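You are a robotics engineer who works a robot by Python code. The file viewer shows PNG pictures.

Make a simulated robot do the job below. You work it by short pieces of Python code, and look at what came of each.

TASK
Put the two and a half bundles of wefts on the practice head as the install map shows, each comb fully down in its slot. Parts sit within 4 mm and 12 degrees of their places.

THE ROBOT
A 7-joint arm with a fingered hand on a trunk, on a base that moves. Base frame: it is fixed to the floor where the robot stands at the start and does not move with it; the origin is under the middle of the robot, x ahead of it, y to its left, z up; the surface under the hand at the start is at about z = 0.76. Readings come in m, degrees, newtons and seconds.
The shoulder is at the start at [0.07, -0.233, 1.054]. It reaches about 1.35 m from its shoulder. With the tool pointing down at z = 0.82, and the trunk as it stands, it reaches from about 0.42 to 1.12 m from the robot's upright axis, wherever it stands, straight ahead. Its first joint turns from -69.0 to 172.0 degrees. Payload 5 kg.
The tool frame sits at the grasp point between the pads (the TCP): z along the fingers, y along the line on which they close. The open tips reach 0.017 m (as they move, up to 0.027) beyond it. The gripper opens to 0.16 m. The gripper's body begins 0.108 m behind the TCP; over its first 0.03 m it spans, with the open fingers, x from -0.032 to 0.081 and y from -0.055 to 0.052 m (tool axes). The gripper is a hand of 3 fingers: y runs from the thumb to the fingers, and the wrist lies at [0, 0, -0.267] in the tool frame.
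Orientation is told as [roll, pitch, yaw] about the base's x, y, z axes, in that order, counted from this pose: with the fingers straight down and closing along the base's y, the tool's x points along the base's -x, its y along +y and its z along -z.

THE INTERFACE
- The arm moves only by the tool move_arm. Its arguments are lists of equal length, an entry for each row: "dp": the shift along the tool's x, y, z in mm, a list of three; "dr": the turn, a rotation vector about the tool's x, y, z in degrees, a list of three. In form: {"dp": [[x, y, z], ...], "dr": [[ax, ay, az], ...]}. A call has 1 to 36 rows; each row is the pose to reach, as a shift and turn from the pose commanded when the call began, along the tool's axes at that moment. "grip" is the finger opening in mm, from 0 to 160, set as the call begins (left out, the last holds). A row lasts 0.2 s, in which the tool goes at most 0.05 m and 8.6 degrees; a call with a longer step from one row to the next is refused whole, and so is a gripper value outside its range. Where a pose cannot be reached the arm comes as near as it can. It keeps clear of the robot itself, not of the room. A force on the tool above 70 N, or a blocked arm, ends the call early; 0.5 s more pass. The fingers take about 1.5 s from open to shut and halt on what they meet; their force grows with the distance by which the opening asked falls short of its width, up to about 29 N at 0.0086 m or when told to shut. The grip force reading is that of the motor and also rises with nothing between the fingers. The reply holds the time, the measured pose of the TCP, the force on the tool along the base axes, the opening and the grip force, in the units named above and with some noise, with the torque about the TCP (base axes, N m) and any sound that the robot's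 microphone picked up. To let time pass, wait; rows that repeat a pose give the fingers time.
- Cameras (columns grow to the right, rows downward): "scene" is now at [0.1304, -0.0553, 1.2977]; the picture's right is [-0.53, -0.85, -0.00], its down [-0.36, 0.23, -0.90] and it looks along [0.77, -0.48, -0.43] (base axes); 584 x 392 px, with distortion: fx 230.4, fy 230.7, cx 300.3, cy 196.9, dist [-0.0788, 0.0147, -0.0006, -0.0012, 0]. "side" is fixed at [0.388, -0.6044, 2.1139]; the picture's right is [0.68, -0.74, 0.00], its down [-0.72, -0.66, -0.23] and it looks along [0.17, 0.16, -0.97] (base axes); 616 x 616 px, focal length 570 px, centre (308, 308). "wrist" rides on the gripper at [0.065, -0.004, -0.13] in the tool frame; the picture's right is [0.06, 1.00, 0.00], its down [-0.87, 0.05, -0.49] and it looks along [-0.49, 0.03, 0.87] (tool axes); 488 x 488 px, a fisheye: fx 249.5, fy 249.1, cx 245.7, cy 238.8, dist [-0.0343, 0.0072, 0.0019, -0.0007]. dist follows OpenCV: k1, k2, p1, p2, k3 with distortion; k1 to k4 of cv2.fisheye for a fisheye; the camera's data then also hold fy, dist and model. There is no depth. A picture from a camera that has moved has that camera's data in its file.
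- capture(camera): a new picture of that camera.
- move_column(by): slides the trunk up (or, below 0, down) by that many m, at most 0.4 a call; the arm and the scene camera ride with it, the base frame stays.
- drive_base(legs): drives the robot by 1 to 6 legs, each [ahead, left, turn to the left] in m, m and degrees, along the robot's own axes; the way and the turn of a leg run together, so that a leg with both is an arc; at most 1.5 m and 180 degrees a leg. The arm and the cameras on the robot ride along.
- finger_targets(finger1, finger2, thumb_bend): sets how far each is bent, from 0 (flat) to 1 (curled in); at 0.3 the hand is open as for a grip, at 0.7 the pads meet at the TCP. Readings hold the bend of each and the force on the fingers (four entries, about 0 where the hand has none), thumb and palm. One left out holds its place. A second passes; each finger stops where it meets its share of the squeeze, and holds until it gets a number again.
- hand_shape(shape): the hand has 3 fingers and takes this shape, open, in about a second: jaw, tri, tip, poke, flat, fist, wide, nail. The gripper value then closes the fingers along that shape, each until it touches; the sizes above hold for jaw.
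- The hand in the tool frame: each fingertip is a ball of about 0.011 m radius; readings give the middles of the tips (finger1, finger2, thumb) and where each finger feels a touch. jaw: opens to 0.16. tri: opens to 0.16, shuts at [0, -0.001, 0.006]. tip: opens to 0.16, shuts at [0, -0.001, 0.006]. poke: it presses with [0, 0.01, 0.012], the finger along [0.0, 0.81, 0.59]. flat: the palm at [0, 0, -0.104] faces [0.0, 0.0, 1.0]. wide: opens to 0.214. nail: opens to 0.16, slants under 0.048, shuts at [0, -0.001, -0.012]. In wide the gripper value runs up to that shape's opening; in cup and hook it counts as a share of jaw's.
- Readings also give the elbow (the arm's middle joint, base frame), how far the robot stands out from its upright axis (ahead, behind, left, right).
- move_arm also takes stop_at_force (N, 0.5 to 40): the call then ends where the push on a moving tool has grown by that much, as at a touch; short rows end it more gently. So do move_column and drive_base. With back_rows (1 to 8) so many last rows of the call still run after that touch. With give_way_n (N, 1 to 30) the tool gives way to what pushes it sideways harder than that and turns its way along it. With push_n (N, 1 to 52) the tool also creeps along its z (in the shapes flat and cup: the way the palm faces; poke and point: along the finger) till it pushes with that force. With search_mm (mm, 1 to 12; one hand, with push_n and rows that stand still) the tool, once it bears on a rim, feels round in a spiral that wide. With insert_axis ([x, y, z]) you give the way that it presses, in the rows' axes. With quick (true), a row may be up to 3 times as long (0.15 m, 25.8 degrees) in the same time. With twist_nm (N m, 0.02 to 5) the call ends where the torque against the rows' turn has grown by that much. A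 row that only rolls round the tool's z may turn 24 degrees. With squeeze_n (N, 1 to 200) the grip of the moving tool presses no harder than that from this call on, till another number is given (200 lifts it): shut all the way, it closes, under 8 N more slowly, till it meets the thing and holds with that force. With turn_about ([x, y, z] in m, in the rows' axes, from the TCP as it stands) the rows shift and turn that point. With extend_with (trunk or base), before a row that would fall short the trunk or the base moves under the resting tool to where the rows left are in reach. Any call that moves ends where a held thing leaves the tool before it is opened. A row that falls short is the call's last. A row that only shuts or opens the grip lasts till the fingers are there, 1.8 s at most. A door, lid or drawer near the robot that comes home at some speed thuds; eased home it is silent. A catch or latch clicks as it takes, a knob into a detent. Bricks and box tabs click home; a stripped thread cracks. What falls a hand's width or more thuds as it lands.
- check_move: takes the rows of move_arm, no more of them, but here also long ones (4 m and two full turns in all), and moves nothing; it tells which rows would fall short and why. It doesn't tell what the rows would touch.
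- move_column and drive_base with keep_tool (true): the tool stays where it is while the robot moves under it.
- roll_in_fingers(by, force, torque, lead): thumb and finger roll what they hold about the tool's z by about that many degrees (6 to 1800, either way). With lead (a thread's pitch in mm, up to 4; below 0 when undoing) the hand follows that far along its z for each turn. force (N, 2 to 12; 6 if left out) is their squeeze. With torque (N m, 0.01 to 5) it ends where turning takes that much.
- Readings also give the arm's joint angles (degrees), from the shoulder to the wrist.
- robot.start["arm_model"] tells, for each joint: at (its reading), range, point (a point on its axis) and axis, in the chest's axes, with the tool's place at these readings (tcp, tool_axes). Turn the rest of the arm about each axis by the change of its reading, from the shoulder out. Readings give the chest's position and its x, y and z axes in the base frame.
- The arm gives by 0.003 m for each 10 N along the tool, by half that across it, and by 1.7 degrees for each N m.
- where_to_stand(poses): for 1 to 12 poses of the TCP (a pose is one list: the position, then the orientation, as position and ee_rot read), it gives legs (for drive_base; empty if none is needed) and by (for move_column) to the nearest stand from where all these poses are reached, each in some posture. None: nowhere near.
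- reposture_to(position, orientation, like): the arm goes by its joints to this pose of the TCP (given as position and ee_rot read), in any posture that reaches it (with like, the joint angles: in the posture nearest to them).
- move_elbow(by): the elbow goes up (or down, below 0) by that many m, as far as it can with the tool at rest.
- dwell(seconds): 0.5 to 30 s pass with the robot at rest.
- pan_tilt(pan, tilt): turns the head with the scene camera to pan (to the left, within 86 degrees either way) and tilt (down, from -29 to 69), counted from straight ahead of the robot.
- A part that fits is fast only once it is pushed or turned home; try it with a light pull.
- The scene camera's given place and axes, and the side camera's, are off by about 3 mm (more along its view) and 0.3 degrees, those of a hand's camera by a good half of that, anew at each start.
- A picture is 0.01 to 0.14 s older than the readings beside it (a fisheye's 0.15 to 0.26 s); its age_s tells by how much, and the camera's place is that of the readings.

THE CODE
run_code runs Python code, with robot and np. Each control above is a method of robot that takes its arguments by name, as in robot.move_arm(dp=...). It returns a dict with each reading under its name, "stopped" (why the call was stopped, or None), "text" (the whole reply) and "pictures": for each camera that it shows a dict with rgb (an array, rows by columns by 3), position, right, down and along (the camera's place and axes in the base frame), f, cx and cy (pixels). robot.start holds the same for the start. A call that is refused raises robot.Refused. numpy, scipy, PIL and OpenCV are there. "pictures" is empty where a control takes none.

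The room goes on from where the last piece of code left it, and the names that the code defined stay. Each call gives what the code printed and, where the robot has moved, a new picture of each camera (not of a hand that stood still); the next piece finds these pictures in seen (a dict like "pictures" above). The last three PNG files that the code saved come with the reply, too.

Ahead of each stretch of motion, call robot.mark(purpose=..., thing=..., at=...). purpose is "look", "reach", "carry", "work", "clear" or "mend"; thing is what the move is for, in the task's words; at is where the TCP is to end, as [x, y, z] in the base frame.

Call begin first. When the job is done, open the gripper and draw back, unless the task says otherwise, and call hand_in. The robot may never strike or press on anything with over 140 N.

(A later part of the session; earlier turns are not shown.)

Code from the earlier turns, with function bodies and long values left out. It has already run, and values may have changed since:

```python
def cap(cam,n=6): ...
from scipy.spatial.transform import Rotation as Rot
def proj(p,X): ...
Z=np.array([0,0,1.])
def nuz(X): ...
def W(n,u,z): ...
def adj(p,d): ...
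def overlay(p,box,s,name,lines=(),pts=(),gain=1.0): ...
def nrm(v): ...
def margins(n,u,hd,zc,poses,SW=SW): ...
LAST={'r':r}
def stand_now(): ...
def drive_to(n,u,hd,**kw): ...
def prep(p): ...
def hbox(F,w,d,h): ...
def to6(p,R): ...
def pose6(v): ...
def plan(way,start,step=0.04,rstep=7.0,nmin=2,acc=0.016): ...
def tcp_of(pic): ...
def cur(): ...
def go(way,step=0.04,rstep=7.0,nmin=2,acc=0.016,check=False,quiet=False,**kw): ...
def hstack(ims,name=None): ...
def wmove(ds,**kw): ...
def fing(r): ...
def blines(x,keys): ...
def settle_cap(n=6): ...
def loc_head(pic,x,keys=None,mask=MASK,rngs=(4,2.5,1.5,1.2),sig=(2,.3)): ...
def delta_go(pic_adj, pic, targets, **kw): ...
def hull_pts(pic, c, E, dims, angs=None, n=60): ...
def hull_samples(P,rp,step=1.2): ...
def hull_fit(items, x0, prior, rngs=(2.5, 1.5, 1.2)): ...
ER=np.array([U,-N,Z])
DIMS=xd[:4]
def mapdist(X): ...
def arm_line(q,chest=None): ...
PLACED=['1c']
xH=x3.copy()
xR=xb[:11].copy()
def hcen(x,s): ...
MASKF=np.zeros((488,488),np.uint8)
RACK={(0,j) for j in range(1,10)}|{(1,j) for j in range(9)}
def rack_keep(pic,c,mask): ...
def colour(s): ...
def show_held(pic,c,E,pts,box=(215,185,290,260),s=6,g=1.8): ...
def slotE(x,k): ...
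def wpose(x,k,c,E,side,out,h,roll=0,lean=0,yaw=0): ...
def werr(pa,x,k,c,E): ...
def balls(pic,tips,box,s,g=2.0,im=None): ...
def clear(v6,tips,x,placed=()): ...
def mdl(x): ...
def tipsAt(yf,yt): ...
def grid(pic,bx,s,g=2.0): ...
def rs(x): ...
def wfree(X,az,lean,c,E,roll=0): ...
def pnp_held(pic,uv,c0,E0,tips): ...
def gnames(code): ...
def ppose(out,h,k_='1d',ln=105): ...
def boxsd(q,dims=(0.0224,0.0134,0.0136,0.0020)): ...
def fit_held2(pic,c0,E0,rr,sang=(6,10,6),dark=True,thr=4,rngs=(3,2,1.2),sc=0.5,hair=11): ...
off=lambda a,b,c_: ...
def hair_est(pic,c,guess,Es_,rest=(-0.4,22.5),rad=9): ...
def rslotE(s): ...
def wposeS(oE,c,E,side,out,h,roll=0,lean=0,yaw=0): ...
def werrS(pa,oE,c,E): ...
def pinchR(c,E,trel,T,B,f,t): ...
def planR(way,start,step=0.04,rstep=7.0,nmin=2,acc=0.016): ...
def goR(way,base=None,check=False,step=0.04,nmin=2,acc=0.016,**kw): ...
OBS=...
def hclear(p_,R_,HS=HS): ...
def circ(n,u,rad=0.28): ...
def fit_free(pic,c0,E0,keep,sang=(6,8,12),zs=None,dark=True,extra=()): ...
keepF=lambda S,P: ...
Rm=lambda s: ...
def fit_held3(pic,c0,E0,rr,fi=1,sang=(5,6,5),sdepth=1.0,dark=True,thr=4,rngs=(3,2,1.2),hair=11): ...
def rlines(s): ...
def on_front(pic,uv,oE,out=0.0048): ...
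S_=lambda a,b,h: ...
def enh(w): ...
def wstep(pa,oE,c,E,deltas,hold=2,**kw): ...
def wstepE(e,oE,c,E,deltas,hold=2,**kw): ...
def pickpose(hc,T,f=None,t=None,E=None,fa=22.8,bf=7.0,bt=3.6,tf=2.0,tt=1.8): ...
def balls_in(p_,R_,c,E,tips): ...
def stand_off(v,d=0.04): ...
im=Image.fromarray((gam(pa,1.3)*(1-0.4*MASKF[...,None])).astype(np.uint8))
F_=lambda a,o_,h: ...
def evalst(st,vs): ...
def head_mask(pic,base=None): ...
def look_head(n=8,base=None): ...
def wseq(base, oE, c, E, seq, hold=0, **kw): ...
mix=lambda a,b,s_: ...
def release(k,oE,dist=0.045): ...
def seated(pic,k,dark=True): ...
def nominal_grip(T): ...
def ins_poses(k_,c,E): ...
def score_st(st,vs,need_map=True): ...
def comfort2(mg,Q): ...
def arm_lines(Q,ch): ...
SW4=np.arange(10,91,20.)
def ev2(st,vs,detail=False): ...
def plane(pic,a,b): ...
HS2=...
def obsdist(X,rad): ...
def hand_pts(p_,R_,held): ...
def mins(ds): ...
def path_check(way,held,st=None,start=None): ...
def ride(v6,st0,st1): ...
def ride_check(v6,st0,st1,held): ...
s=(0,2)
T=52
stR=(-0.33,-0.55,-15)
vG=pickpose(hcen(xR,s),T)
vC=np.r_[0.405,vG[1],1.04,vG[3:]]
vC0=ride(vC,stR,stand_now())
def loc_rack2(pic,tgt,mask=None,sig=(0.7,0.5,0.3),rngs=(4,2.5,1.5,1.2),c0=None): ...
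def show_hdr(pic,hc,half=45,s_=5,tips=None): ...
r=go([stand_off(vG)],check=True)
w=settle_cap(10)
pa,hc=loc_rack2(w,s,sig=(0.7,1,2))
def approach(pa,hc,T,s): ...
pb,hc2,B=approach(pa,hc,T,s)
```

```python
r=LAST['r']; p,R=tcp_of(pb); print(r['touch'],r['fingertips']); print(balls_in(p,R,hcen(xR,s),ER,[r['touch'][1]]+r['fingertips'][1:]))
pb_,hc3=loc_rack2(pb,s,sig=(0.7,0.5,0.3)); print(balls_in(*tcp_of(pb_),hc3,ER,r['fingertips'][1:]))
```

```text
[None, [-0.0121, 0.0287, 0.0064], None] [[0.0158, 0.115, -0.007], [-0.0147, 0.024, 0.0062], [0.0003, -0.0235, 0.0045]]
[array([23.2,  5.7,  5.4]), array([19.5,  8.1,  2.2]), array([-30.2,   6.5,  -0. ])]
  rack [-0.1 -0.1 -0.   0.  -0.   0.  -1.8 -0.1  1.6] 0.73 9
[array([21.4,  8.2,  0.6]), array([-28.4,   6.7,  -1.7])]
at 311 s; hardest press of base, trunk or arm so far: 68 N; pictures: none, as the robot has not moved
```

```python
d=S_(0,-0.4,1.3); p,R=tcp_of(pb); r=wmove([d]); cH=R.T@(hc2-p-d); EH=ER@R; print(r['finger forces'])
r=robot.finger_targets(finger2=0.72,thumb_bend=0.67); LAST['r']=r; fing(r); print(np.linalg.norm(np.subtract(*r['fingertips'][1:])),r['touch'])
w=settle_cap(8); c2,E2,pts=fit_held3(w,cH,EH,r,sang=(3,0.5,3),sdepth=0.3); box=(195,180,335,275)
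balls(w,r['fingertips'],box,6,im=show_held(w,c2,E2,pts,box=box,s=6)).save('a.png')
```

```text
t 312.1 nuz [ 0.4799 -0.1864  0.9871] F [-0.2, -0.2, 0.6] w 0.1256 ff 1.0 q [-6.9, 32.6, 1.9, 116.7, -16.3, -58.9, 116.8] stop None
[0.1, 0.2, 0.0, 0.0, 0.6, 0.0]
    {'finger forces': [0.1, 3.1, 0.0, 0.1, 1.8, 0.0], 'fingertips': [[0.0158, 0.115, -0.007], [-0.0141, 0.0217, 0.0081], [-0.0008, -0.0167, 0.0052]]}
0.040741379456272715 [None, [-0.0121, 0.0149, 0.0067], [-0.0033, -0.008, 0.0065]]
  held [-0.0015  0.0036  0.008 ] [-0.2 -0.  -0.2] sd 0.52 42 balls [array([20. ,  6. ,  0.9]), array([-20.7,   5.4,   1. ])]
at 313 s; hardest press of base, trunk or arm so far: 68 N; pictures: scene, wrist, side, a.png
```

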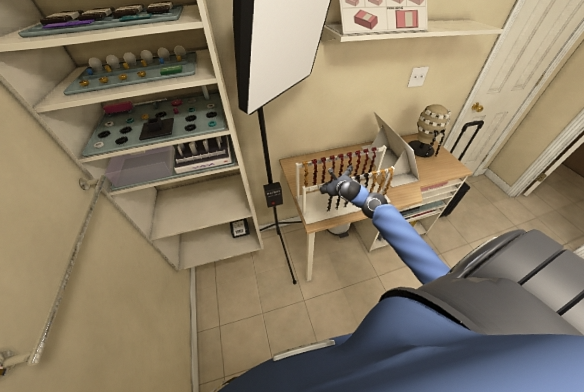

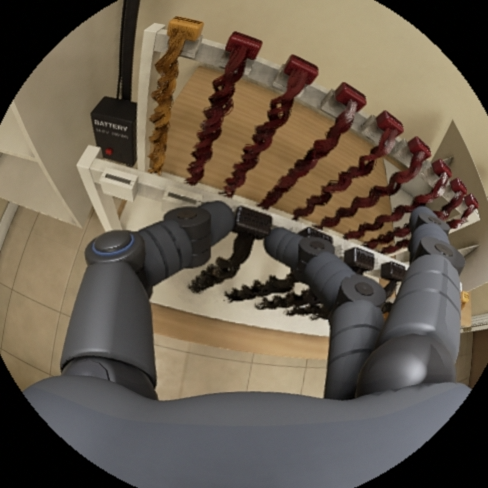

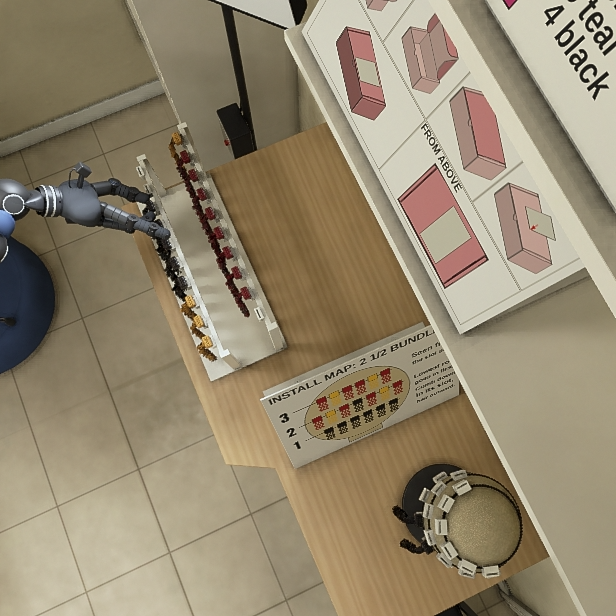

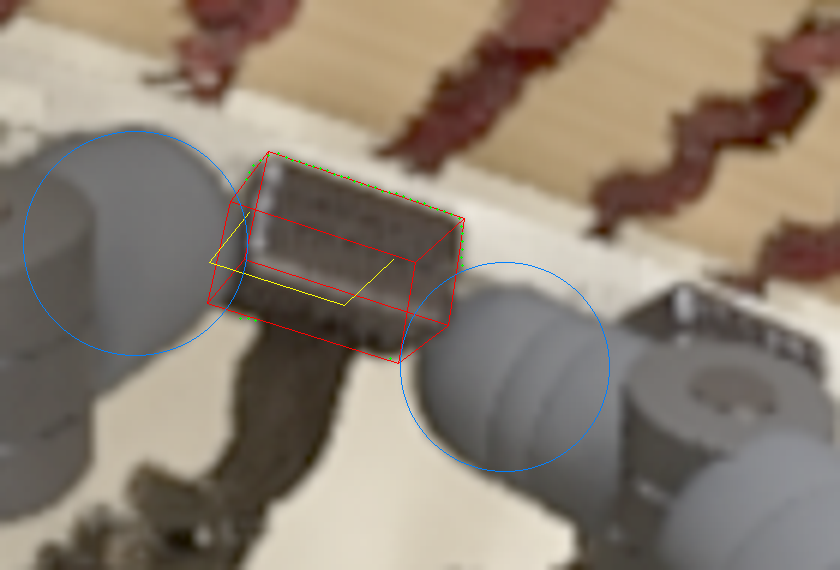

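```python
cH,EH=c2,E2
r=robot.finger_targets(finger2=0.72,thumb_bend=0.685); LAST['r']=r; fing(r)
assert min(r['finger forces'][1],r['finger forces'][4])>3
def lift(s,k,dv=26):
    robot.mark(purpose='carry',thing={'K':'black','R':'red','Y':'yellow'}[colour(s)]+' weft to slot '+k,at=[float(x) for x in W(*wpose(xH,k,cH,EH,0,0,-15)[:3])])
    r=wmove([S_(0,0,2),S_(0,0,7),S_(0,0,13),S_(0,0,19),S_(0,4,24),S_(0,12,28),S_(0,18,30)]); fing(r); RACK.discard(s); return r
k='1b'; r=lift(s,k)
w=settle_cap(8); c2,E2,pts=fit_held3(w,cH,EH,r,sang=(3,0.5,3),sdepth=0.3); box=(195,180,315,275)
balls(w,r['fingertips'],box,5,im=show_held(w,c2,E2,pts,box=box,s=5)).save('a.png')
vs=[wpose(xH,k,c2,E2,*a) for a in [(3,22,8,-13,1),(3,1,1,-13,1),(0,0.9,-16,0,-3)]]
for st in [(-0.2,-0.35,15),(-0.2,-0.35,0),(-0.2,-0.4,-15),(-0.15,-0.45,-15),(-0.1,-0.5,-15),(-0.05,-0.5,-15)]: print(st,*ev2(st+(1.525,),vs,True))
```

```text
{'finger forces': [0.0, 8.1, 0.0, 0.1, 7.8, 0.0], 'fingertips': [[0.0158, 0.115, -0.007], [-0.0154, 0.0241, 0.0079], [-0.0001, -0.015, 0.0052]]}
t 316.2 nuz [ 0.4621 -0.1856  1.0187] F [1.0, 0.1, -0.6] w 0.1165 ff 7.0 q [-7.8, 32.2, 5.4, 120.7, -22.9, -61.5, 121.1] stop None
    {'finger forces': [0.0, 7.4, 0.0, 0.0, 7.3, 0.0], 'fingertips': [[0.0158, 0.115, -0.007], [-0.0154, 0.0241, 0.0079], [-0.0001, -0.015, 0.0052]]}
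  held [-0.0014  0.0058  0.0078] [ 0.3  0.1 -0.8] sd 0.76 47 balls [array([20.8,  6.6,  0. ]), array([-21.2,   5.3,   1.1])]
(-0.2, -0.35, 15) [37. 38. 38. 14. -8.] [0.1  0.09 0.12 0.13 0.13] [ -6.  42.  58.  58.  21. -52.  81.]
(-0.2, -0.35, 0) [35. 37. 38. 12. -5.] [0.1  0.09 0.11 0.13 0.13] [  4.  50.  21.  58.  10. -59. 109.]
(-0.2, -0.4, -15) [21. 23. 25. 14. -8.] [0.11 0.1  0.12 0.13 0.13] [ 32.  47. -10.  45.   7. -53. 112.]
(-0.15, -0.45, -15) [25. 26. 26. 16. -5.] [0.11 0.1  0.12 0.13 0.13] [ 29.  41.  13.  46.  18. -48.  84.]
(-0.1, -0.5, -15) [27. 27. 26. 19. -2.] [0.1  0.11 0.12 0.13 0.13] [ 24.  43.  19.  48.  14. -46.  85.]
(-0.05, -0.5, -15) [36. 36. 35. 18. -2.] [0.1  0.1  0.12 0.13 0.13] [ 23.  34.  38.  56.  22. -44.  59.]
at 317 s; hardest press of base, trunk or arm so far: 68 N; pictures: scene, wrist, side, a.png
```

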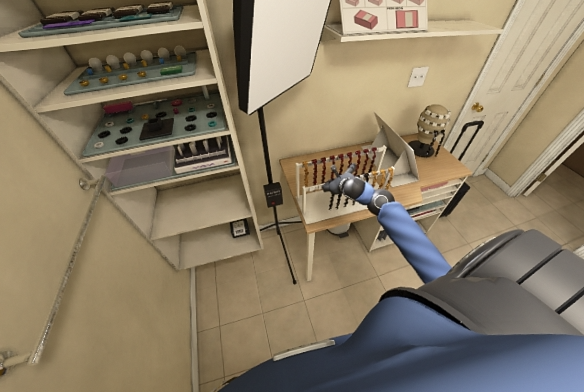

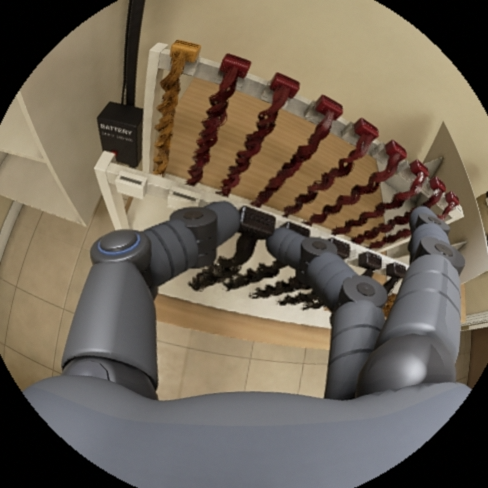

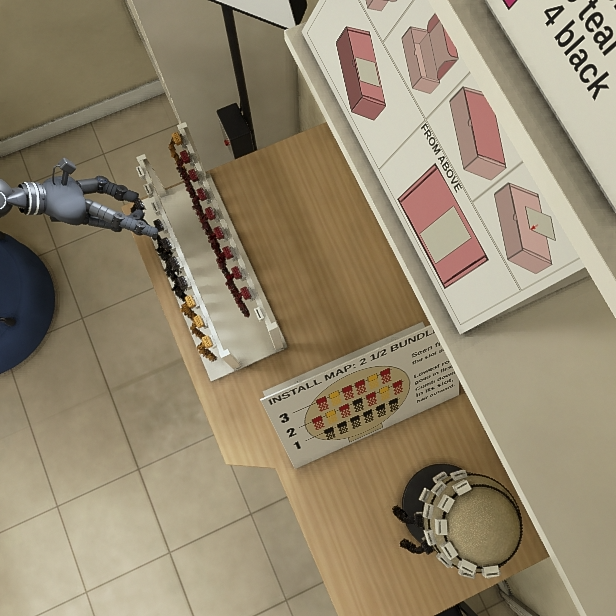

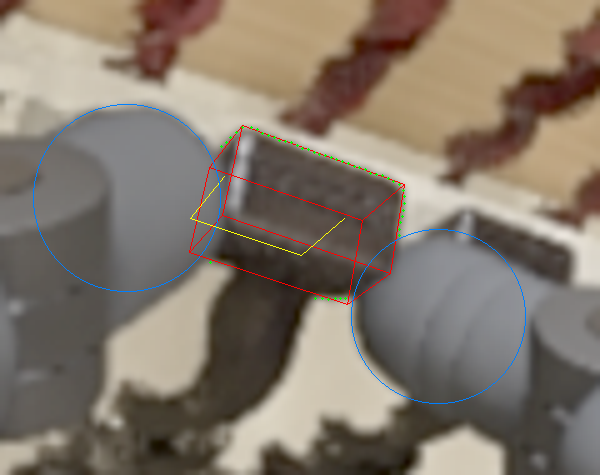

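```python
import inspect
cH,EH=c2,E2
print(cH,EH.round(3))
print(to6(*cur()).round(3), stand_now())
k='1b'
vS=wpose(xH,k,cH,EH,3,22,8,-13,1); vI=wpose(xH,k,cH,EH,0,1,-15,0,-2); vE=wpose(xH,k,cH,EH,0,1,0.5,-13,0)
print(vS.round(3),vE.round(3),vI.round(3))
tips=LAST['r']['fingertips']
for v in (vS,vE,vI): print(clear(v,tips,xH,PLACED))
for st in [(-0.2,-0.35,0),(-0.2,-0.35,15),(-0.2,-0.4,0),(-0.15,-0.45,-15),(-0.1,-0.45,-15),(-0.05,-0.5,-15),(-0.1,-0.5,0),(-0.15,-0.4,-15)]:
    print(st,ev2(st+(1.525,),[vS,vE,vI],True))
print(LAST['r']['text'])
print(OBS)
```

```text
[-0.0014  0.0058  0.0078] [[-0.327  0.942  0.072]
 [-0.612 -0.153 -0.776]
 [ 0.72   0.298 -0.627]]
[  0.461  -0.186   1.018  -5.938  51.805 -22.134] (np.float64(-0.33038385257054503), np.float64(-0.5544275966802559), -15.1, 1.5274)
[  0.743   0.558   0.993 -67.031  54.496 -38.348] [  0.758   0.573   0.985 -67.331  53.539 -38.667] [  0.754   0.577   0.972 -57.572  49.209 -22.741]
 36.9 3c   |  22.0 2c   |  25.1 2b  
 18.5 3c   |   6.7 2c   |   7.9 head
 19.0 2d   |   3.1 1b   |   3.2 1b  
(-0.2, -0.35, 0) (array([35., 36., 38., 13., -6.]), array([0.1 , 0.09, 0.11, 0.13, 0.13]), array([  4.,  51.,  21.,  58.,   8., -59., 111.]))
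(-0.2, -0.35, 15) (array([37., 38., 39., 15., -7.]), array([0.1 , 0.1 , 0.12, 0.13, 0.13]), array([-19.,  48.,  51.,  59.,   4., -57., 111.]))
(-0.2, -0.4, 0) (array([27., 29., 30., 16., -6.]), array([0.11, 0.1 , 0.12, 0.13, 0.13]), array([  7.,  53.,  21.,  50.,   4., -54., 112.]))
(-0.15, -0.45, -15) (array([24., 26., 27., 17., -5.]), array([0.11, 0.1 , 0.12, 0.13, 0.13]), array([ 27.,  49.,  -3.,  47.,   3., -52., 113.]))
(-0.1, -0.45, -15) (array([34., 36., 36., 16., -5.]), array([0.1 , 0.1 , 0.12, 0.13, 0.13]), array([ 17.,  49.,   6.,  57.,   3., -55., 111.]))
(-0.05, -0.5, -15) (array([35., 36., 36., 19., -1.]), array([0.1 , 0.1 , 0.12, 0.13, 0.13]), array([ 17.,  42.,  26.,  56.,  13., -50.,  84.]))
(-0.1, -0.5, 0) (array([30., 30., 29., 21.,  1.]), array([0.11, 0.11, 0.13, 0.13, 0.13]), array([  4.,  47.,  46.,  51.,  10., -47.,  85.]))
(-0.15, -0.4, -15) (array([32., 34., 35., 14., -7.]), array([0.1 , 0.1 , 0.12, 0.13, 0.13]), array([ 23.,  48.,  -2.,  55.,   6., -58., 111.]))
time: 316.2
position: [0.4978, -0.0112, 1.0187]
ee_rot: [25.6, 46.8, -175.9]
wrist_force: [1.0, 0.1, -0.6]
ft_torque: [-0.03, -0.01, -0.02]
width: 0.1165
finger_force: 7.0
shape: fingers
bend: [0.1, 0.63, 0.69]
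finger forces: [0.0, 7.4, 0.0, 0.0, 7.3, 0.0]
fingertips: [[0.0158, 0.115, -0.007], [-0.0154, 0.0241, 0.0079], [-0.0001, -0.015, 0.0052]]
touch: [-, [-0.012, 0.0158, 0.0075], [-0.0026, -0.0063, 0.0062]]
joint angles: [-7.8, 32.2, 5.4, 120.7, -22.9, -61.5, 121.1]
elbow: [-0.1812, 0.1149, 1.0528]
joints allow a turn about the tool's z of: [100.0, -340.0]
trunk travel left (down, up): [-0.917, 0.023]
robot x, y, heading: [-0.0856, 0.6397, -15.1]
stands out: [0.756, 0.28, 0.28, 0.63]
chest position: [-0.0827, 0.6325, 1.5274]
chest axes: [[0.9652, -0.2615, -0.0021], [0.2615, 0.9652, 0.0046], [0.0008, -0.005, 1.0]]
head pan, tilt: [-24.9, 48.0]
hardest press of base, trunk or arm so far: 68 N
stops so far: 1
{'bar': ([0.483, -0.313, 0.955], [0.512, 0.173, 0.98]), 'hdrs': ([0.465, -0.193, 0.96], [0.49, 0.15, 0.99]), 'post': ([0.482, -0.315, 0.76], [0.508, -0.295, 0.98]), 'hair': ([0.45, -0.195, 0.79], [0.475, 0.15, 0.97]), 'bhair': ([0.555, -0.285, 0.85], [0.585, 0.15, 1.03]), 'table': ([0.394, -0.32, 0.7], [0.97, 0.37, 0.76])}
at 317 s; hardest press of base, trunk or arm so far: 68 N; pictures: none, as the robot has not moved
```

```python
st0=stand_now(); st1=(-0.1,-0.45,-15,1.525)
vC=np.array([0.43,0.385,1.04,-55,54,-35])
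way=[[0.425,-0.165,1.035,-10,52,-23],[0.405,-0.05,1.04,-18,53,-25],[0.405,0.2,1.04,-40,54,-30],vC]
path_check(way,True)
ride_check(vC,st0,st1,True)
v1=ride(vC,st0,st1)
path_check([vS],True,st1,v1)
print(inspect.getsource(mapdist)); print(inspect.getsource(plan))
print(ev2(st0,[vC],True))
```

```text
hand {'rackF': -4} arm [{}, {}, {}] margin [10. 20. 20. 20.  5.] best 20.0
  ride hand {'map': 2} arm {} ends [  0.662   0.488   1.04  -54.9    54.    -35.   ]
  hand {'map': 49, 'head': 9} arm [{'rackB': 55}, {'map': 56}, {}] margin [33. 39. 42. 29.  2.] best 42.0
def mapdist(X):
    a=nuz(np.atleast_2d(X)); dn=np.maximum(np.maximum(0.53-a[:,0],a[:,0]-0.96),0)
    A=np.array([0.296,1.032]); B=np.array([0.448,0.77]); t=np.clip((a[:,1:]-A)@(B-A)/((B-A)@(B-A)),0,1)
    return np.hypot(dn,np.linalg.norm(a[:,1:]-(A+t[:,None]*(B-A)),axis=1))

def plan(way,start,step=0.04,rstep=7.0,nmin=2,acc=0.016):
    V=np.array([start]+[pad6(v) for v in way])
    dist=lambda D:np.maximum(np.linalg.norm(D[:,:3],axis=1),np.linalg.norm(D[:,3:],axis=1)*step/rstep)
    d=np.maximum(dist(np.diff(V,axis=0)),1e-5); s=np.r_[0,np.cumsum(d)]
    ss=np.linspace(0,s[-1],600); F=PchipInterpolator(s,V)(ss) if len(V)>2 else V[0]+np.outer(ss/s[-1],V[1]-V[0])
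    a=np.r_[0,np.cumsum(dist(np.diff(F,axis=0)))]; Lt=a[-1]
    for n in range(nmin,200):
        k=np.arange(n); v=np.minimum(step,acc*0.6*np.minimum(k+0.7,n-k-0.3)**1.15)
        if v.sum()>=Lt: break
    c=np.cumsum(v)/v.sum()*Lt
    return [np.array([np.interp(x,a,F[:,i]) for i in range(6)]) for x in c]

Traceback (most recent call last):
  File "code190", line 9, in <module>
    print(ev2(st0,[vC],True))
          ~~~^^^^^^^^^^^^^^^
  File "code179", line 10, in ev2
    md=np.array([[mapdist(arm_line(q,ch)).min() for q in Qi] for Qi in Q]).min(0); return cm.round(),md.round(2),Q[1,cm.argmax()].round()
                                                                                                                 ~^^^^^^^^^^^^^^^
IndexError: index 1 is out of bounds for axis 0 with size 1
at 317 s; hardest press of base, trunk or arm so far: 68 N; pictures: none, as the robot has not moved
```

```python
st1=(-0.13,-0.40,-15,1.525)
vC=np.array([0.44,0.37,1.05,-55,54,-35])
way=[[0.425,-0.17,1.035,-10,52,-23],[0.405,-0.05,1.045,-18,53,-25],[0.405,0.2,1.05,-40,54,-30],vC]
path_check(way,True)
P_=plan(way,to6(*cur())); print([round(obsdist(*hand_pts(*pose6(v),True))['rackF']*1e3) for v in P_])
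ride_check(vC,st0,st1,True)
v1=ride(vC,st0,st1)
path_check([vS],True,st1,v1)
print(ev2(st1,[vS,vE,vI],True))
```

```text
hand {'rackF': -4} arm [{}, {}, {}] margin [10. 19. 19. 19.  3.] best 19.0
[-4, 9, 30, 41, 46, 49, 49, 50, 50, 50, 49, 49, 51, 60, 58, 70, 88, 100, 105]
  ride hand {'map': 12} arm {} ends [  0.642   0.523   1.05  -54.9    54.    -35.   ]
  hand {'head': 9} arm [{'rackB': 57, 'map': 60}, {'map': 52}, {}] margin [32. 40. 44. 26. -3.] best 44.0
(array([36., 37., 39., 14., -7.]), array([0.1 , 0.09, 0.11, 0.13, 0.13]), array([ 19.,  48.,   1.,  59.,   7., -59., 111.]))
at 317 s; hardest press of base, trunk or arm so far: 68 N; pictures: none, as the robot has not moved
```

```python
vC=np.array([0.425,0.38,1.06,-55,54,-35])
way=[[0.425,-0.17,1.035,-10,52,-23],[0.405,-0.05,1.048,-18,53,-25],[0.405,0.2,1.058,-40,54,-30],vC]
ride_check(vC,st0,st1,True)
r=go(way,check=True); fing(r)
r=drive_to(*st1[:3]); fing(r)
print(to6(*cur()).round(3))
vS2=wpose(xH,k,cH,EH,3,30,14,-13,1)
path_check([vS2],True)
```

```text
ride hand {'map': 32} arm {} ends [  0.627   0.533   1.06  -54.9    54.    -35.   ]
t 321.0 nuz [0.4289 0.3804 1.0613] F [0.7, 0.0, -0.4] w 0.1166 ff 6.5 q [-11.3, 48.6, 28.6, 91.3, -17.3, -61.6, 125.4] stop None
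   rows 19 err [ 4.2 -0.9  0.2  0.6 -0.1  0.3]
    {'finger forces': [0.0, 7.3, 0.0, 0.0, 7.2, 0.0], 'fingertips': [[0.0158, 0.115, -0.007], [-0.0154, 0.0241, 0.0079], [-0.0001, -0.015, 0.0052]]}
t 323.4 nuz [0.6298 0.5321 1.0642] F [-0.3, -0.2, 0.0] w 0.1166 ff 7.2 q [-11.4, 48.6, 28.6, 91.5, -17.1, -61.7, 125.4] stop None
stand [ -0.131  -0.401 -14.9     1.527]
    {'finger forces': [0.0, 7.2, 0.0, 0.1, 7.3, 0.1], 'fingertips': [[0.0158, 0.115, -0.007], [-0.0154, 0.0241, 0.0079], [-0.0001, -0.015, 0.0052]]}
[  0.631   0.532   1.062 -54.186  54.168 -34.68 ]
  hand {'head': 17} arm [{'rackB': 58}, {'map': 56}, {}] margin [33. 40. 46. 26. -4.] best 46.0
at 324 s; hardest press of base, trunk or arm so far: 68 N; pictures: scene, wrist, side
```

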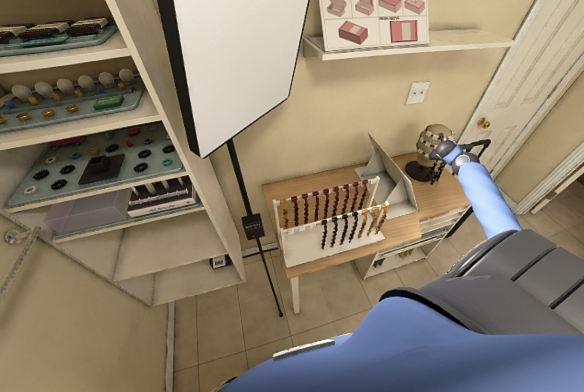

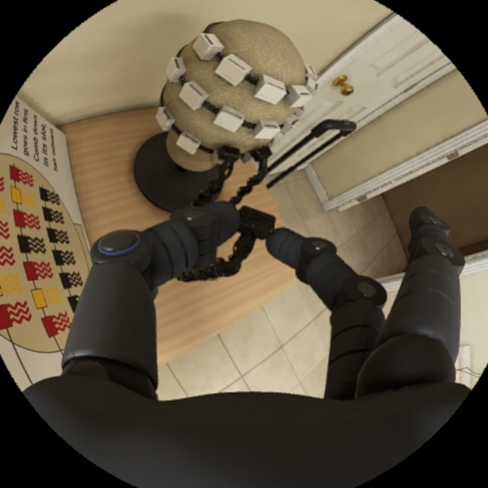

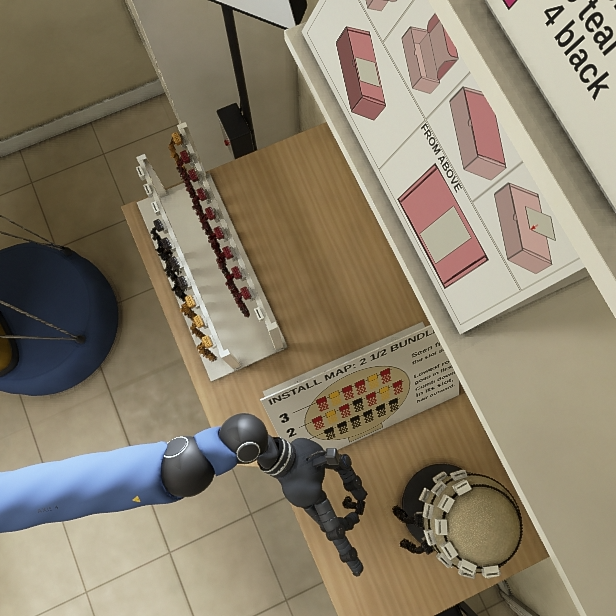

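```python
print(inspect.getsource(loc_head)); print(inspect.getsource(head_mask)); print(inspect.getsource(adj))
pa=look_head()
print(werr(pa,xH,k,cH,EH))
c3,E3,pts=fit_held3(pa,cH,EH,LAST['r'],sang=(3,0.5,3),sdepth=0.3)
im=hstack([show_held(pa,c3,E3,pts), overlay(pa,(140,10,330,200),2.4,None,blines(xH) ,gain=1.3)]); im.save('a.png')
```

```text
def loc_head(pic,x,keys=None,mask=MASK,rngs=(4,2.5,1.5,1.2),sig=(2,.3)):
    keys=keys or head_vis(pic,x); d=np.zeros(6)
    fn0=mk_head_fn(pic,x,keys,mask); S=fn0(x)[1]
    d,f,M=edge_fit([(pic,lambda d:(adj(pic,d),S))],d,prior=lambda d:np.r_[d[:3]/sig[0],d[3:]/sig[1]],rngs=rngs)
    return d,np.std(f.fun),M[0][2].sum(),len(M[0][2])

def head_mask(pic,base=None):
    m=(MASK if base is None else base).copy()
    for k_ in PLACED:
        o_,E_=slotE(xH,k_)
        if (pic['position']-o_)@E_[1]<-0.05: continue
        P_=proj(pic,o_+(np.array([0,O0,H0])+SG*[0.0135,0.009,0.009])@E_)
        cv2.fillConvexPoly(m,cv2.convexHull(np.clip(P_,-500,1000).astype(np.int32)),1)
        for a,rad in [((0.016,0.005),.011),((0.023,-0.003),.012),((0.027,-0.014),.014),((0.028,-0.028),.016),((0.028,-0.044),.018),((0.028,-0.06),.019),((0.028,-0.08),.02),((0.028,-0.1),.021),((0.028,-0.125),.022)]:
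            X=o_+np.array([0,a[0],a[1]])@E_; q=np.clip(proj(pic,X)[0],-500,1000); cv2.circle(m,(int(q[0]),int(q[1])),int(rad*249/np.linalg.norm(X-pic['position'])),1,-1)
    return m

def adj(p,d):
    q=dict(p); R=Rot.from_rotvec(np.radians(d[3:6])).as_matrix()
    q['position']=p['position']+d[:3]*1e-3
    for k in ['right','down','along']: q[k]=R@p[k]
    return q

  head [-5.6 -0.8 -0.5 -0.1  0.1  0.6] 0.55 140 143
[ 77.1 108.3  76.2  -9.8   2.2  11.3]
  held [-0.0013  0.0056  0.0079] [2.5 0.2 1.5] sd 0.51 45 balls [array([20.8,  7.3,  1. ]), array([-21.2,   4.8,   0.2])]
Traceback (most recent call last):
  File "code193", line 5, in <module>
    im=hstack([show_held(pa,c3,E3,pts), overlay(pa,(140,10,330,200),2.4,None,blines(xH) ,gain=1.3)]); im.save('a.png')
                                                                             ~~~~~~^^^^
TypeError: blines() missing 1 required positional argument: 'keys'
at 325 s; hardest press of base, trunk or arm so far: 68 N; pictures: none, as the robot has not moved
```

```python
cH,EH=c3,E3
vM=wpose(xH,k,cH,EH,14,55,28,-12,1); vS=wpose(xH,k,cH,EH,3,22,8,-13,1)
print(clear(vM,tips,xH,PLACED)); print(clear(vS,tips,xH,PLACED))
r=delta_go(pa,None,[vM,vS],step=0.035); fing(r)
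pa=look_head()
print(werr(pa,xH,k,cH,EH))
c3,E3,pts=fit_held3(pa,cH,EH,LAST['r'],sang=(3,0.5,3),sdepth=0.3)
print(werr(pa,xH,k,c3,E3))
im=hstack([show_held(pa,c3,E3,pts), overlay(pa,(170,110,320,260),3,None,blines(xH,['1a','1b','1c','2b','2c']) ,gain=1.3)]); im.save('a.png')
```

```text
75.7 3c   |  56.1 2c   |  51.3 2b  
 37.7 3c   |  22.4 2c   |  25.0 2b  
t 327.6 nuz [0.746  0.5568 0.9922] F [0.1, -0.5, -0.4] w 0.1165 ff 6.6 q [15.8, 53.4, -7.3, 65.6, 1.9, -65.8, 125.3] stop None
    {'finger forces': [0.0, 6.8, 0.0, 0.0, 7.1, 0.0], 'fingertips': [[0.0158, 0.115, -0.007], [-0.0154, 0.0241, 0.0079], [-0.0001, -0.015, 0.0052]]}
  head [-5.6  1.5  0.9  0.1 -0.1  0.8] 0.62 88 88
[  4.1  21.8   7.2 -13.    1.    0.1]
  held [-0.0014  0.0053  0.008 ] [2.8 0.4 1.8] sd 1.06 41 balls [array([20.7,  7.8,  2.3]), array([-21.1,   4.1,  -0.5])]
[  2.7  21.7   6.7 -10.2   1.2   2. ]
at 328 s; hardest press of base, trunk or arm so far: 68 N; pictures: scene, wrist, side, a.png
```

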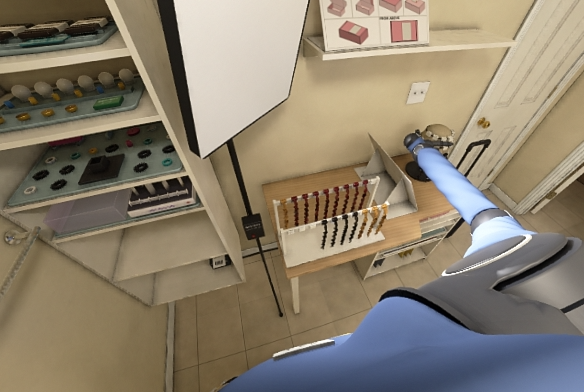

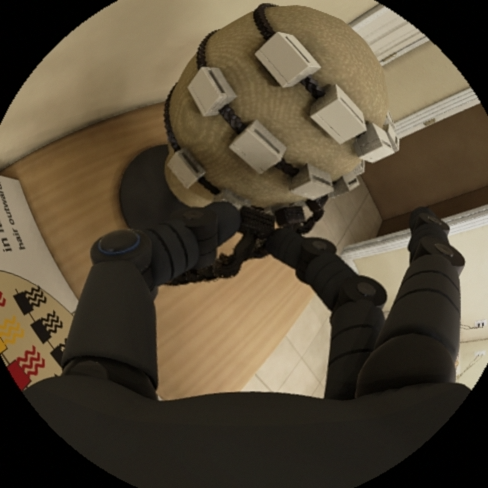

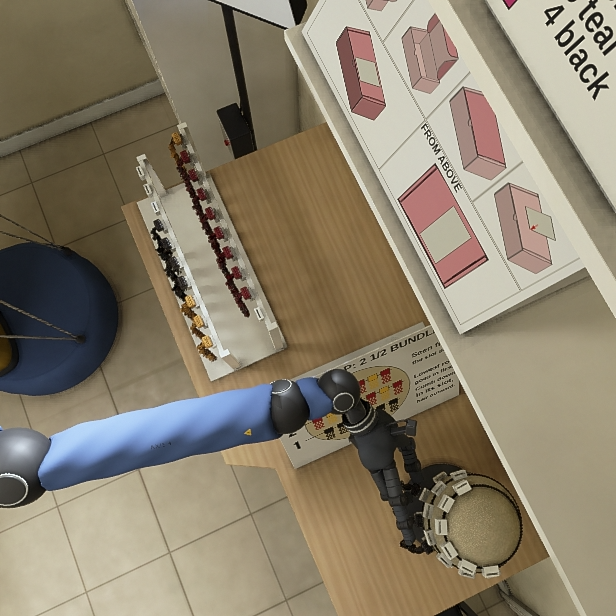

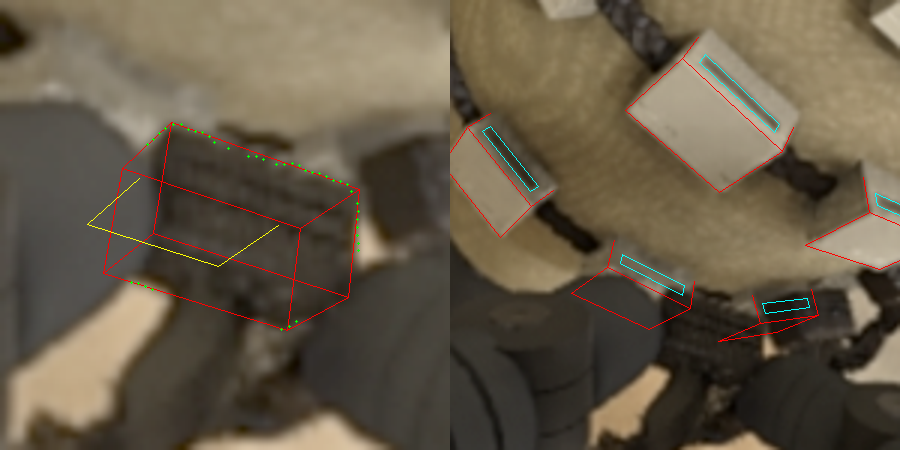

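```python
oE=slotE(xH,k); B=1.3
robot.mark(purpose='carry',thing='black weft into slot 1b',at=[float(x) for x in W(*wpose(xH,k,cH,EH,0,0,-15)[:3])])
r=robot.dwell(seconds=0.5) if False else None
seq=[(3.6,16,7,-13,1),(3.2,8,6.5,-13,1),(3,B+2.4,4.5,-13,1),(3,B+2,2.2,-13,1),(3,B+1.2,1.3,-13,1),(3,B,1.1,-13,1),(2.6,B-1,1.0,-13,1),(1.2,B-0.4,0.8,-13,1),(-0.6,B-0.2,0.5,-13,1)]
for a in (seq[2],seq[-1]): print(clear(wposeS(oE,cH,EH,*a),tips,xH,PLACED))
F0=np.array(LAST['r']['wrist_force'])
r,base=wseq(tcp_of(pa),oE,cH,EH,seq,hold=3)
pb=look_head(); print(werr(pb,xH,k,cH,EH))
c3,E3,pts=fit_held3(pb,cH,EH,LAST['r'],sang=(3,0.5,3),sdepth=0.3)
print(werr(pb,xH,k,c3,E3))
im=hstack([show_held(pb,cH,EH,pts), overlay(pb,(200,150,300,250),4.5,None,blines(xH,['1b','1c','2b','2c']) ,gain=1.8)]); im.save('a.png')
```

```text
22.9 3c   |   7.7 2c   |   9.5 head
 18.5 3c   |   7.0 2c   |   8.0 head
t 330.5 F [ 0.34  0.04 -0.03] mean ff 7.0 7.1 tips [[24.1, 7.9], [-15.0, 5.2]] None
  head [-2.3  3.8 -2.7 -2.  -0.4 -0. ] 0.87 34 56
[ -3.7  -0.5   2.7 -13.1   3.   -0.8]
  held [-0.0015  0.0058  0.008 ] [3.3 0.3 2.9] sd 0.66 45 balls [array([20. ,  8.2,  2.4]), array([-21.7,   3.7,  -0.8])]
[-5.  -0.5  2.3 -9.9  2.9  2.2]
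at 331 s; hardest press of base, trunk or arm so far: 68 N; pictures: scene, wrist, side, a.png
```

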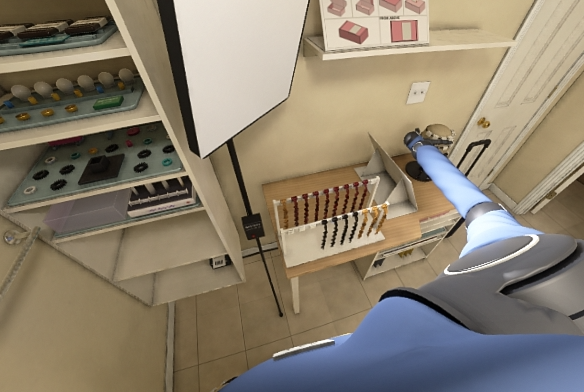

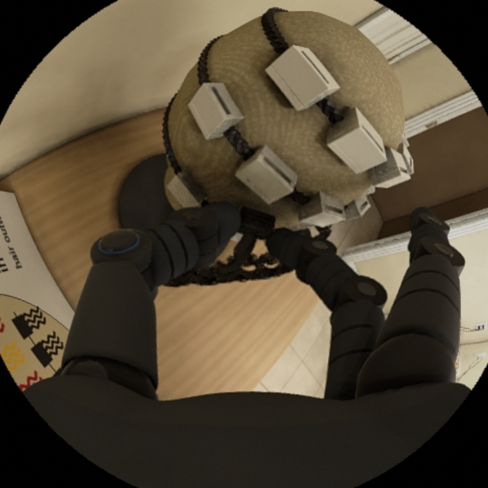

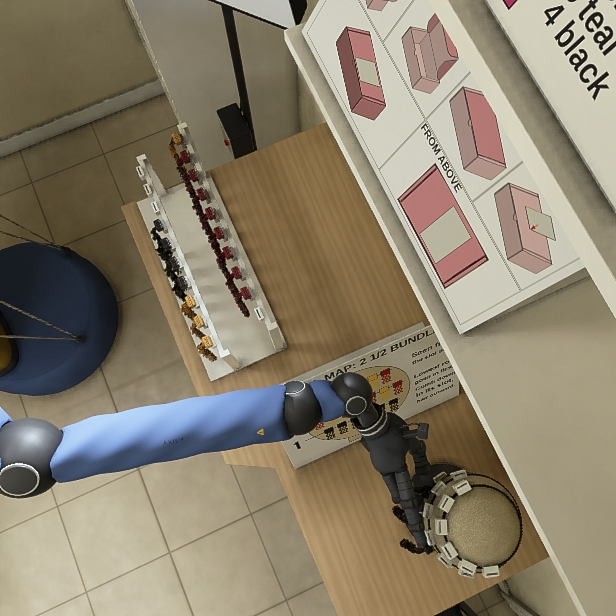

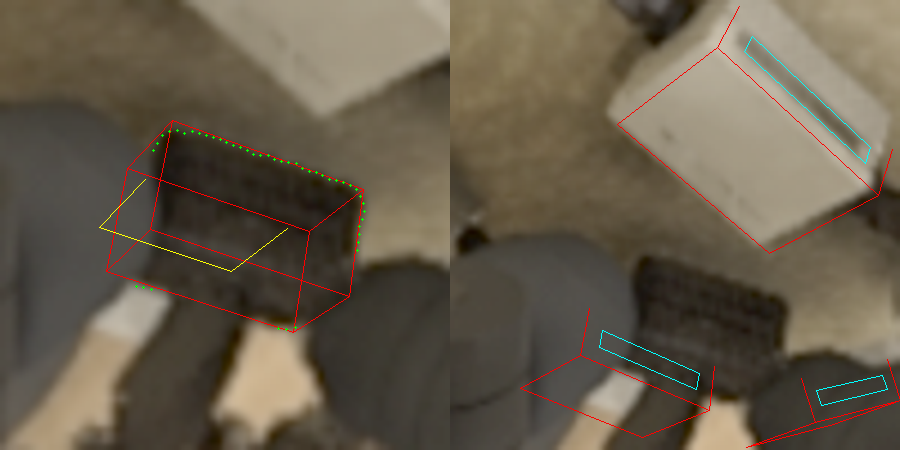

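```python
DH={'d':np.array([-5.6,1.5,0.9,0.1,-0.1,0.8])}
def look2(n=8,base=None,seed=None,w=None):
    w=w or settle_cap(n); d0=DH['d'] if seed is None else np.array(seed,float); w1=adj(w,d0)
    d,sv,a,b=loc_head(w1,xH,mask=head_mask(w1,base),sig=(2,.3)); w2=adj(w1,d)
    if np.abs(d[:3]).max()>1.5 or sv>0.75:
        d2,sv,a,b=loc_head(w2,xH,mask=head_mask(w2,base),sig=(2,.3),rngs=(2,1.5,1.2)); w2=adj(w2,d2); d=d+d2
    print('  head',(d0+d).round(1),'step',d[:3].round(1),round(sv,2),a,b)
    if a>0.85*b: DH['d']=d0+d
    return w2
pb=look2(); print(werr(pb,xH,k,cH,EH)); print(werr(pb,xH,k,c3,E3))
im=hstack([overlay(pb,(180,90,400,260),3,None,blines(xH,['1a','1b','1c','2a','2b','2c','3a','3b','3c']) ,gain=1.3)]); im.save('a.png')
```

```text
head [-4.7  0.3 -0.1  0.2 -0.   0.4] step [ 0.9 -1.2 -1. ] 0.65 56 61
[ -1.5   1.1   2.  -13.    0.9  -0.1]
[-2.8  1.1  1.6 -9.7  0.8  2.8]
at 331 s; hardest press of base, trunk or arm so far: 68 N; pictures: a.png
```

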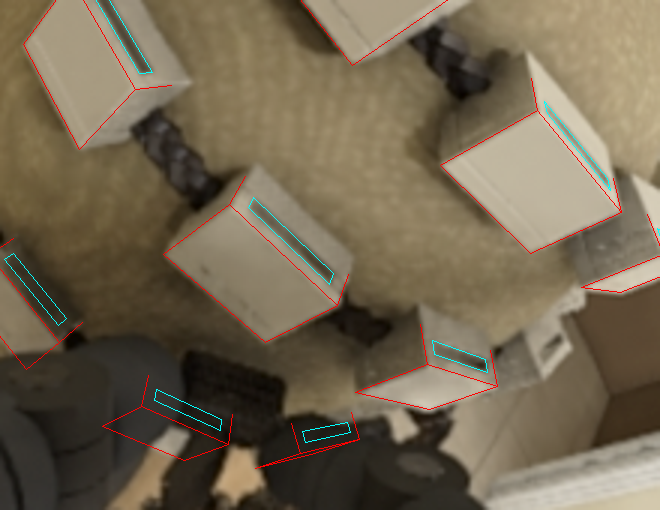

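```python
for i in range(3):
    w=cap('wrist',8)
    print('kin+old',werr(adj(w,np.array([-5.6,1.5,0.9,0.1,-0.1,0.8])),xH,k,cH,EH), 'cam',werr(look2(w=w),xH,k,cH,EH))
print(werrS(pa,oE,cH,EH))
```

```text
  head [-4.4  0.1 -0.   0.2  0.   0.3] step [ 0.3 -0.2  0.1] 0.62 56 61
kin+old [ -1.6   1.8   3.1 -12.9   1.    0.3] cam [ -1.6   1.3   2.1 -13.    0.8  -0.2]
  head [-4.2  0.   0.1  0.3  0.1  0.2] step [ 0.2 -0.1  0.1] 0.59 56 61
kin+old [ -1.6   1.8   3.1 -12.9   1.    0.3] cam [ -1.6   1.4   2.1 -13.    0.7  -0.3]
  head [-4.1 -0.1  0.2  0.4  0.1  0.2] step [ 0.1 -0.1  0.1] 0.58 56 61
kin+old [ -1.6   1.8   3.1 -12.9   1.    0.3] cam [ -1.6   1.5   2.1 -13.    0.6  -0.3]
[  4.1  21.8   7.2 -13.    1.    0.1]
at 331 s; hardest press of base, trunk or arm so far: 68 N; pictures: none, as the robot has not moved
```

```python
pb=look2(); cH,EH=c3,E3; print(werr(pb,xH,k,cH,EH))
seq=[(0,1.3,2.2,-11,1),(2.2,1.3,1.6,-12.5,1),(2.2,1.2,-0.2,-12.5,1),(1,1.2,-0.5,-12.5,1),(-0.2,1.2,-0.6,-12,1)]
r,base=wseq(tcp_of(pb),oE,cH,EH,seq,hold=3)
pb=look2(); print(werr(pb,xH,k,cH,EH))
c3,E3,pts=fit_held3(pb,cH,EH,LAST['r'],sang=(3,0.5,3),sdepth=0.3)
print(werr(pb,xH,k,c3,E3))
im=hstack([show_held(pb,cH,EH,pts), overlay(pb,(200,150,300,250),4.5,None,blines(xH,['1b','1c','2b','2c']) ,gain=1.8)]); im.save('a.png')
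```

```text
head [-4.1 -0.1  0.2  0.4  0.1  0.1] step [ 0.  -0.   0.1] 0.57 56 61
[-2.9  1.6  1.7 -9.7  0.6  2.6]
t 332.2 F [0.69 2.29 3.65] mean ff 7.8 5.7 tips [[24.1, 7.5], [-14.1, 4.1]] None
  head [-4.6  0.6  1.4  0.2  0.   0.3] step [-0.5  0.7  1.2] 0.59 56 60
[  1.    1.2   0.5 -12.1   1.1  -0.2]
  held [-0.0016  0.0066  0.0079] [-0.5 -0.2 -0. ] sd 0.76 42 balls [array([19.2,  8.4,  2.1]), array([-21.9,   4.2,   0.1])]
[  1.9   1.4   1.  -12.6   0.9  -0.2]
at 332 s; hardest press of base, trunk or arm so far: 68 N; pictures: scene, wrist, side, a.png
```

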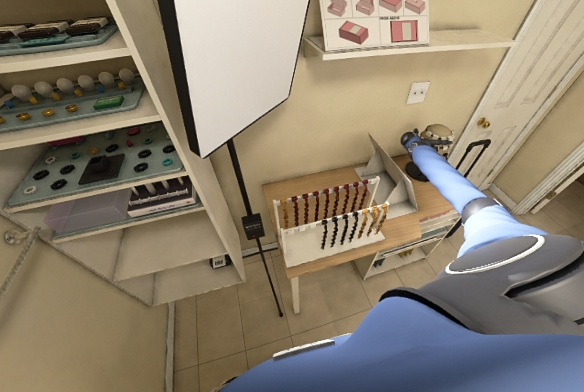

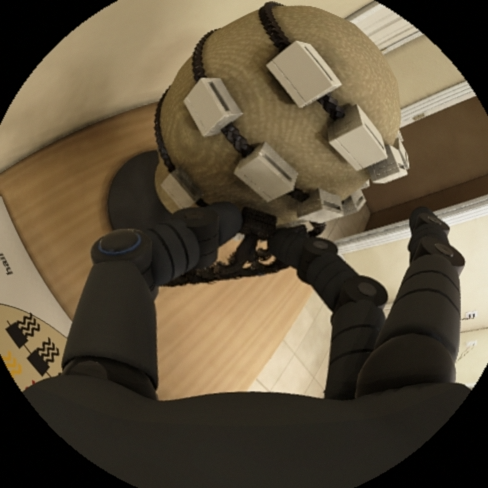

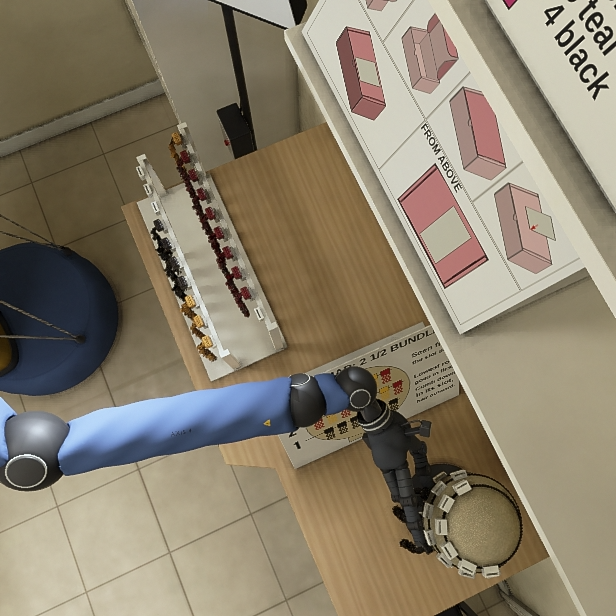

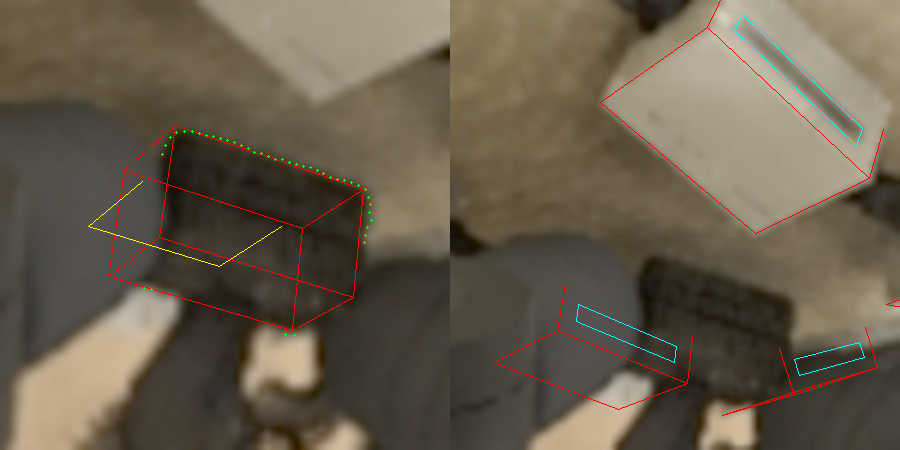

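```python
b0=pose6(wposeS(oE,cH,EH,0.4,1.2,-0.3,-12,1))
seq=[(0.6,1.5,2.2,-12.5,1),(0.6,2.8,3.4,-13,1),(0.7,3.2,1.8,-13,1),(1.8,2.7,1.3,-13,1),(3.3,1.8,1.2,-13,1),(4.8,0.8,1.1,-13,1),(6.2,-0.1,1.0,-13,1)]
r,base=wseq(b0,oE,cH,EH,seq,hold=3)
pb=look2(); print(werr(pb,xH,k,cH,EH))
c3,E3,pts=fit_held3(pb,cH,EH,LAST['r'],sang=(3,0.5,3),sdepth=0.3)
print(werr(pb,xH,k,c3,E3))
im=hstack([show_held(pb,cH,EH,pts), overlay(pb,(200,150,300,250),4.5,None,blines(xH,['1b','1c','2b','2c']) ,gain=1.8)]); im.save('a.png')
```

```text
t 334.3 F [-2.96  1.94  2.37] mean ff 6.9 9.1 tips [[24.1, 7.5], [-14.1, 4.1]] None
  head [-4.9  0.6  1.   0.2  0.1  0.2] step [-0.3 -0.  -0.4] 0.58 56 60
[  3.6   0.3   1.8 -12.9   1.3  -0.1]
  held [-0.0015  0.0062  0.0079] [ 0.5 -0.4  0.9] sd 0.68 44 balls [array([19.4,  8.8,  2.5]), array([-21.6,   3.9,  -0.1])]
[  3.7   0.5   2.  -12.4   0.9   0.8]
at 334 s; hardest press of base, trunk or arm so far: 68 N; pictures: scene, wrist, side, a.png
```

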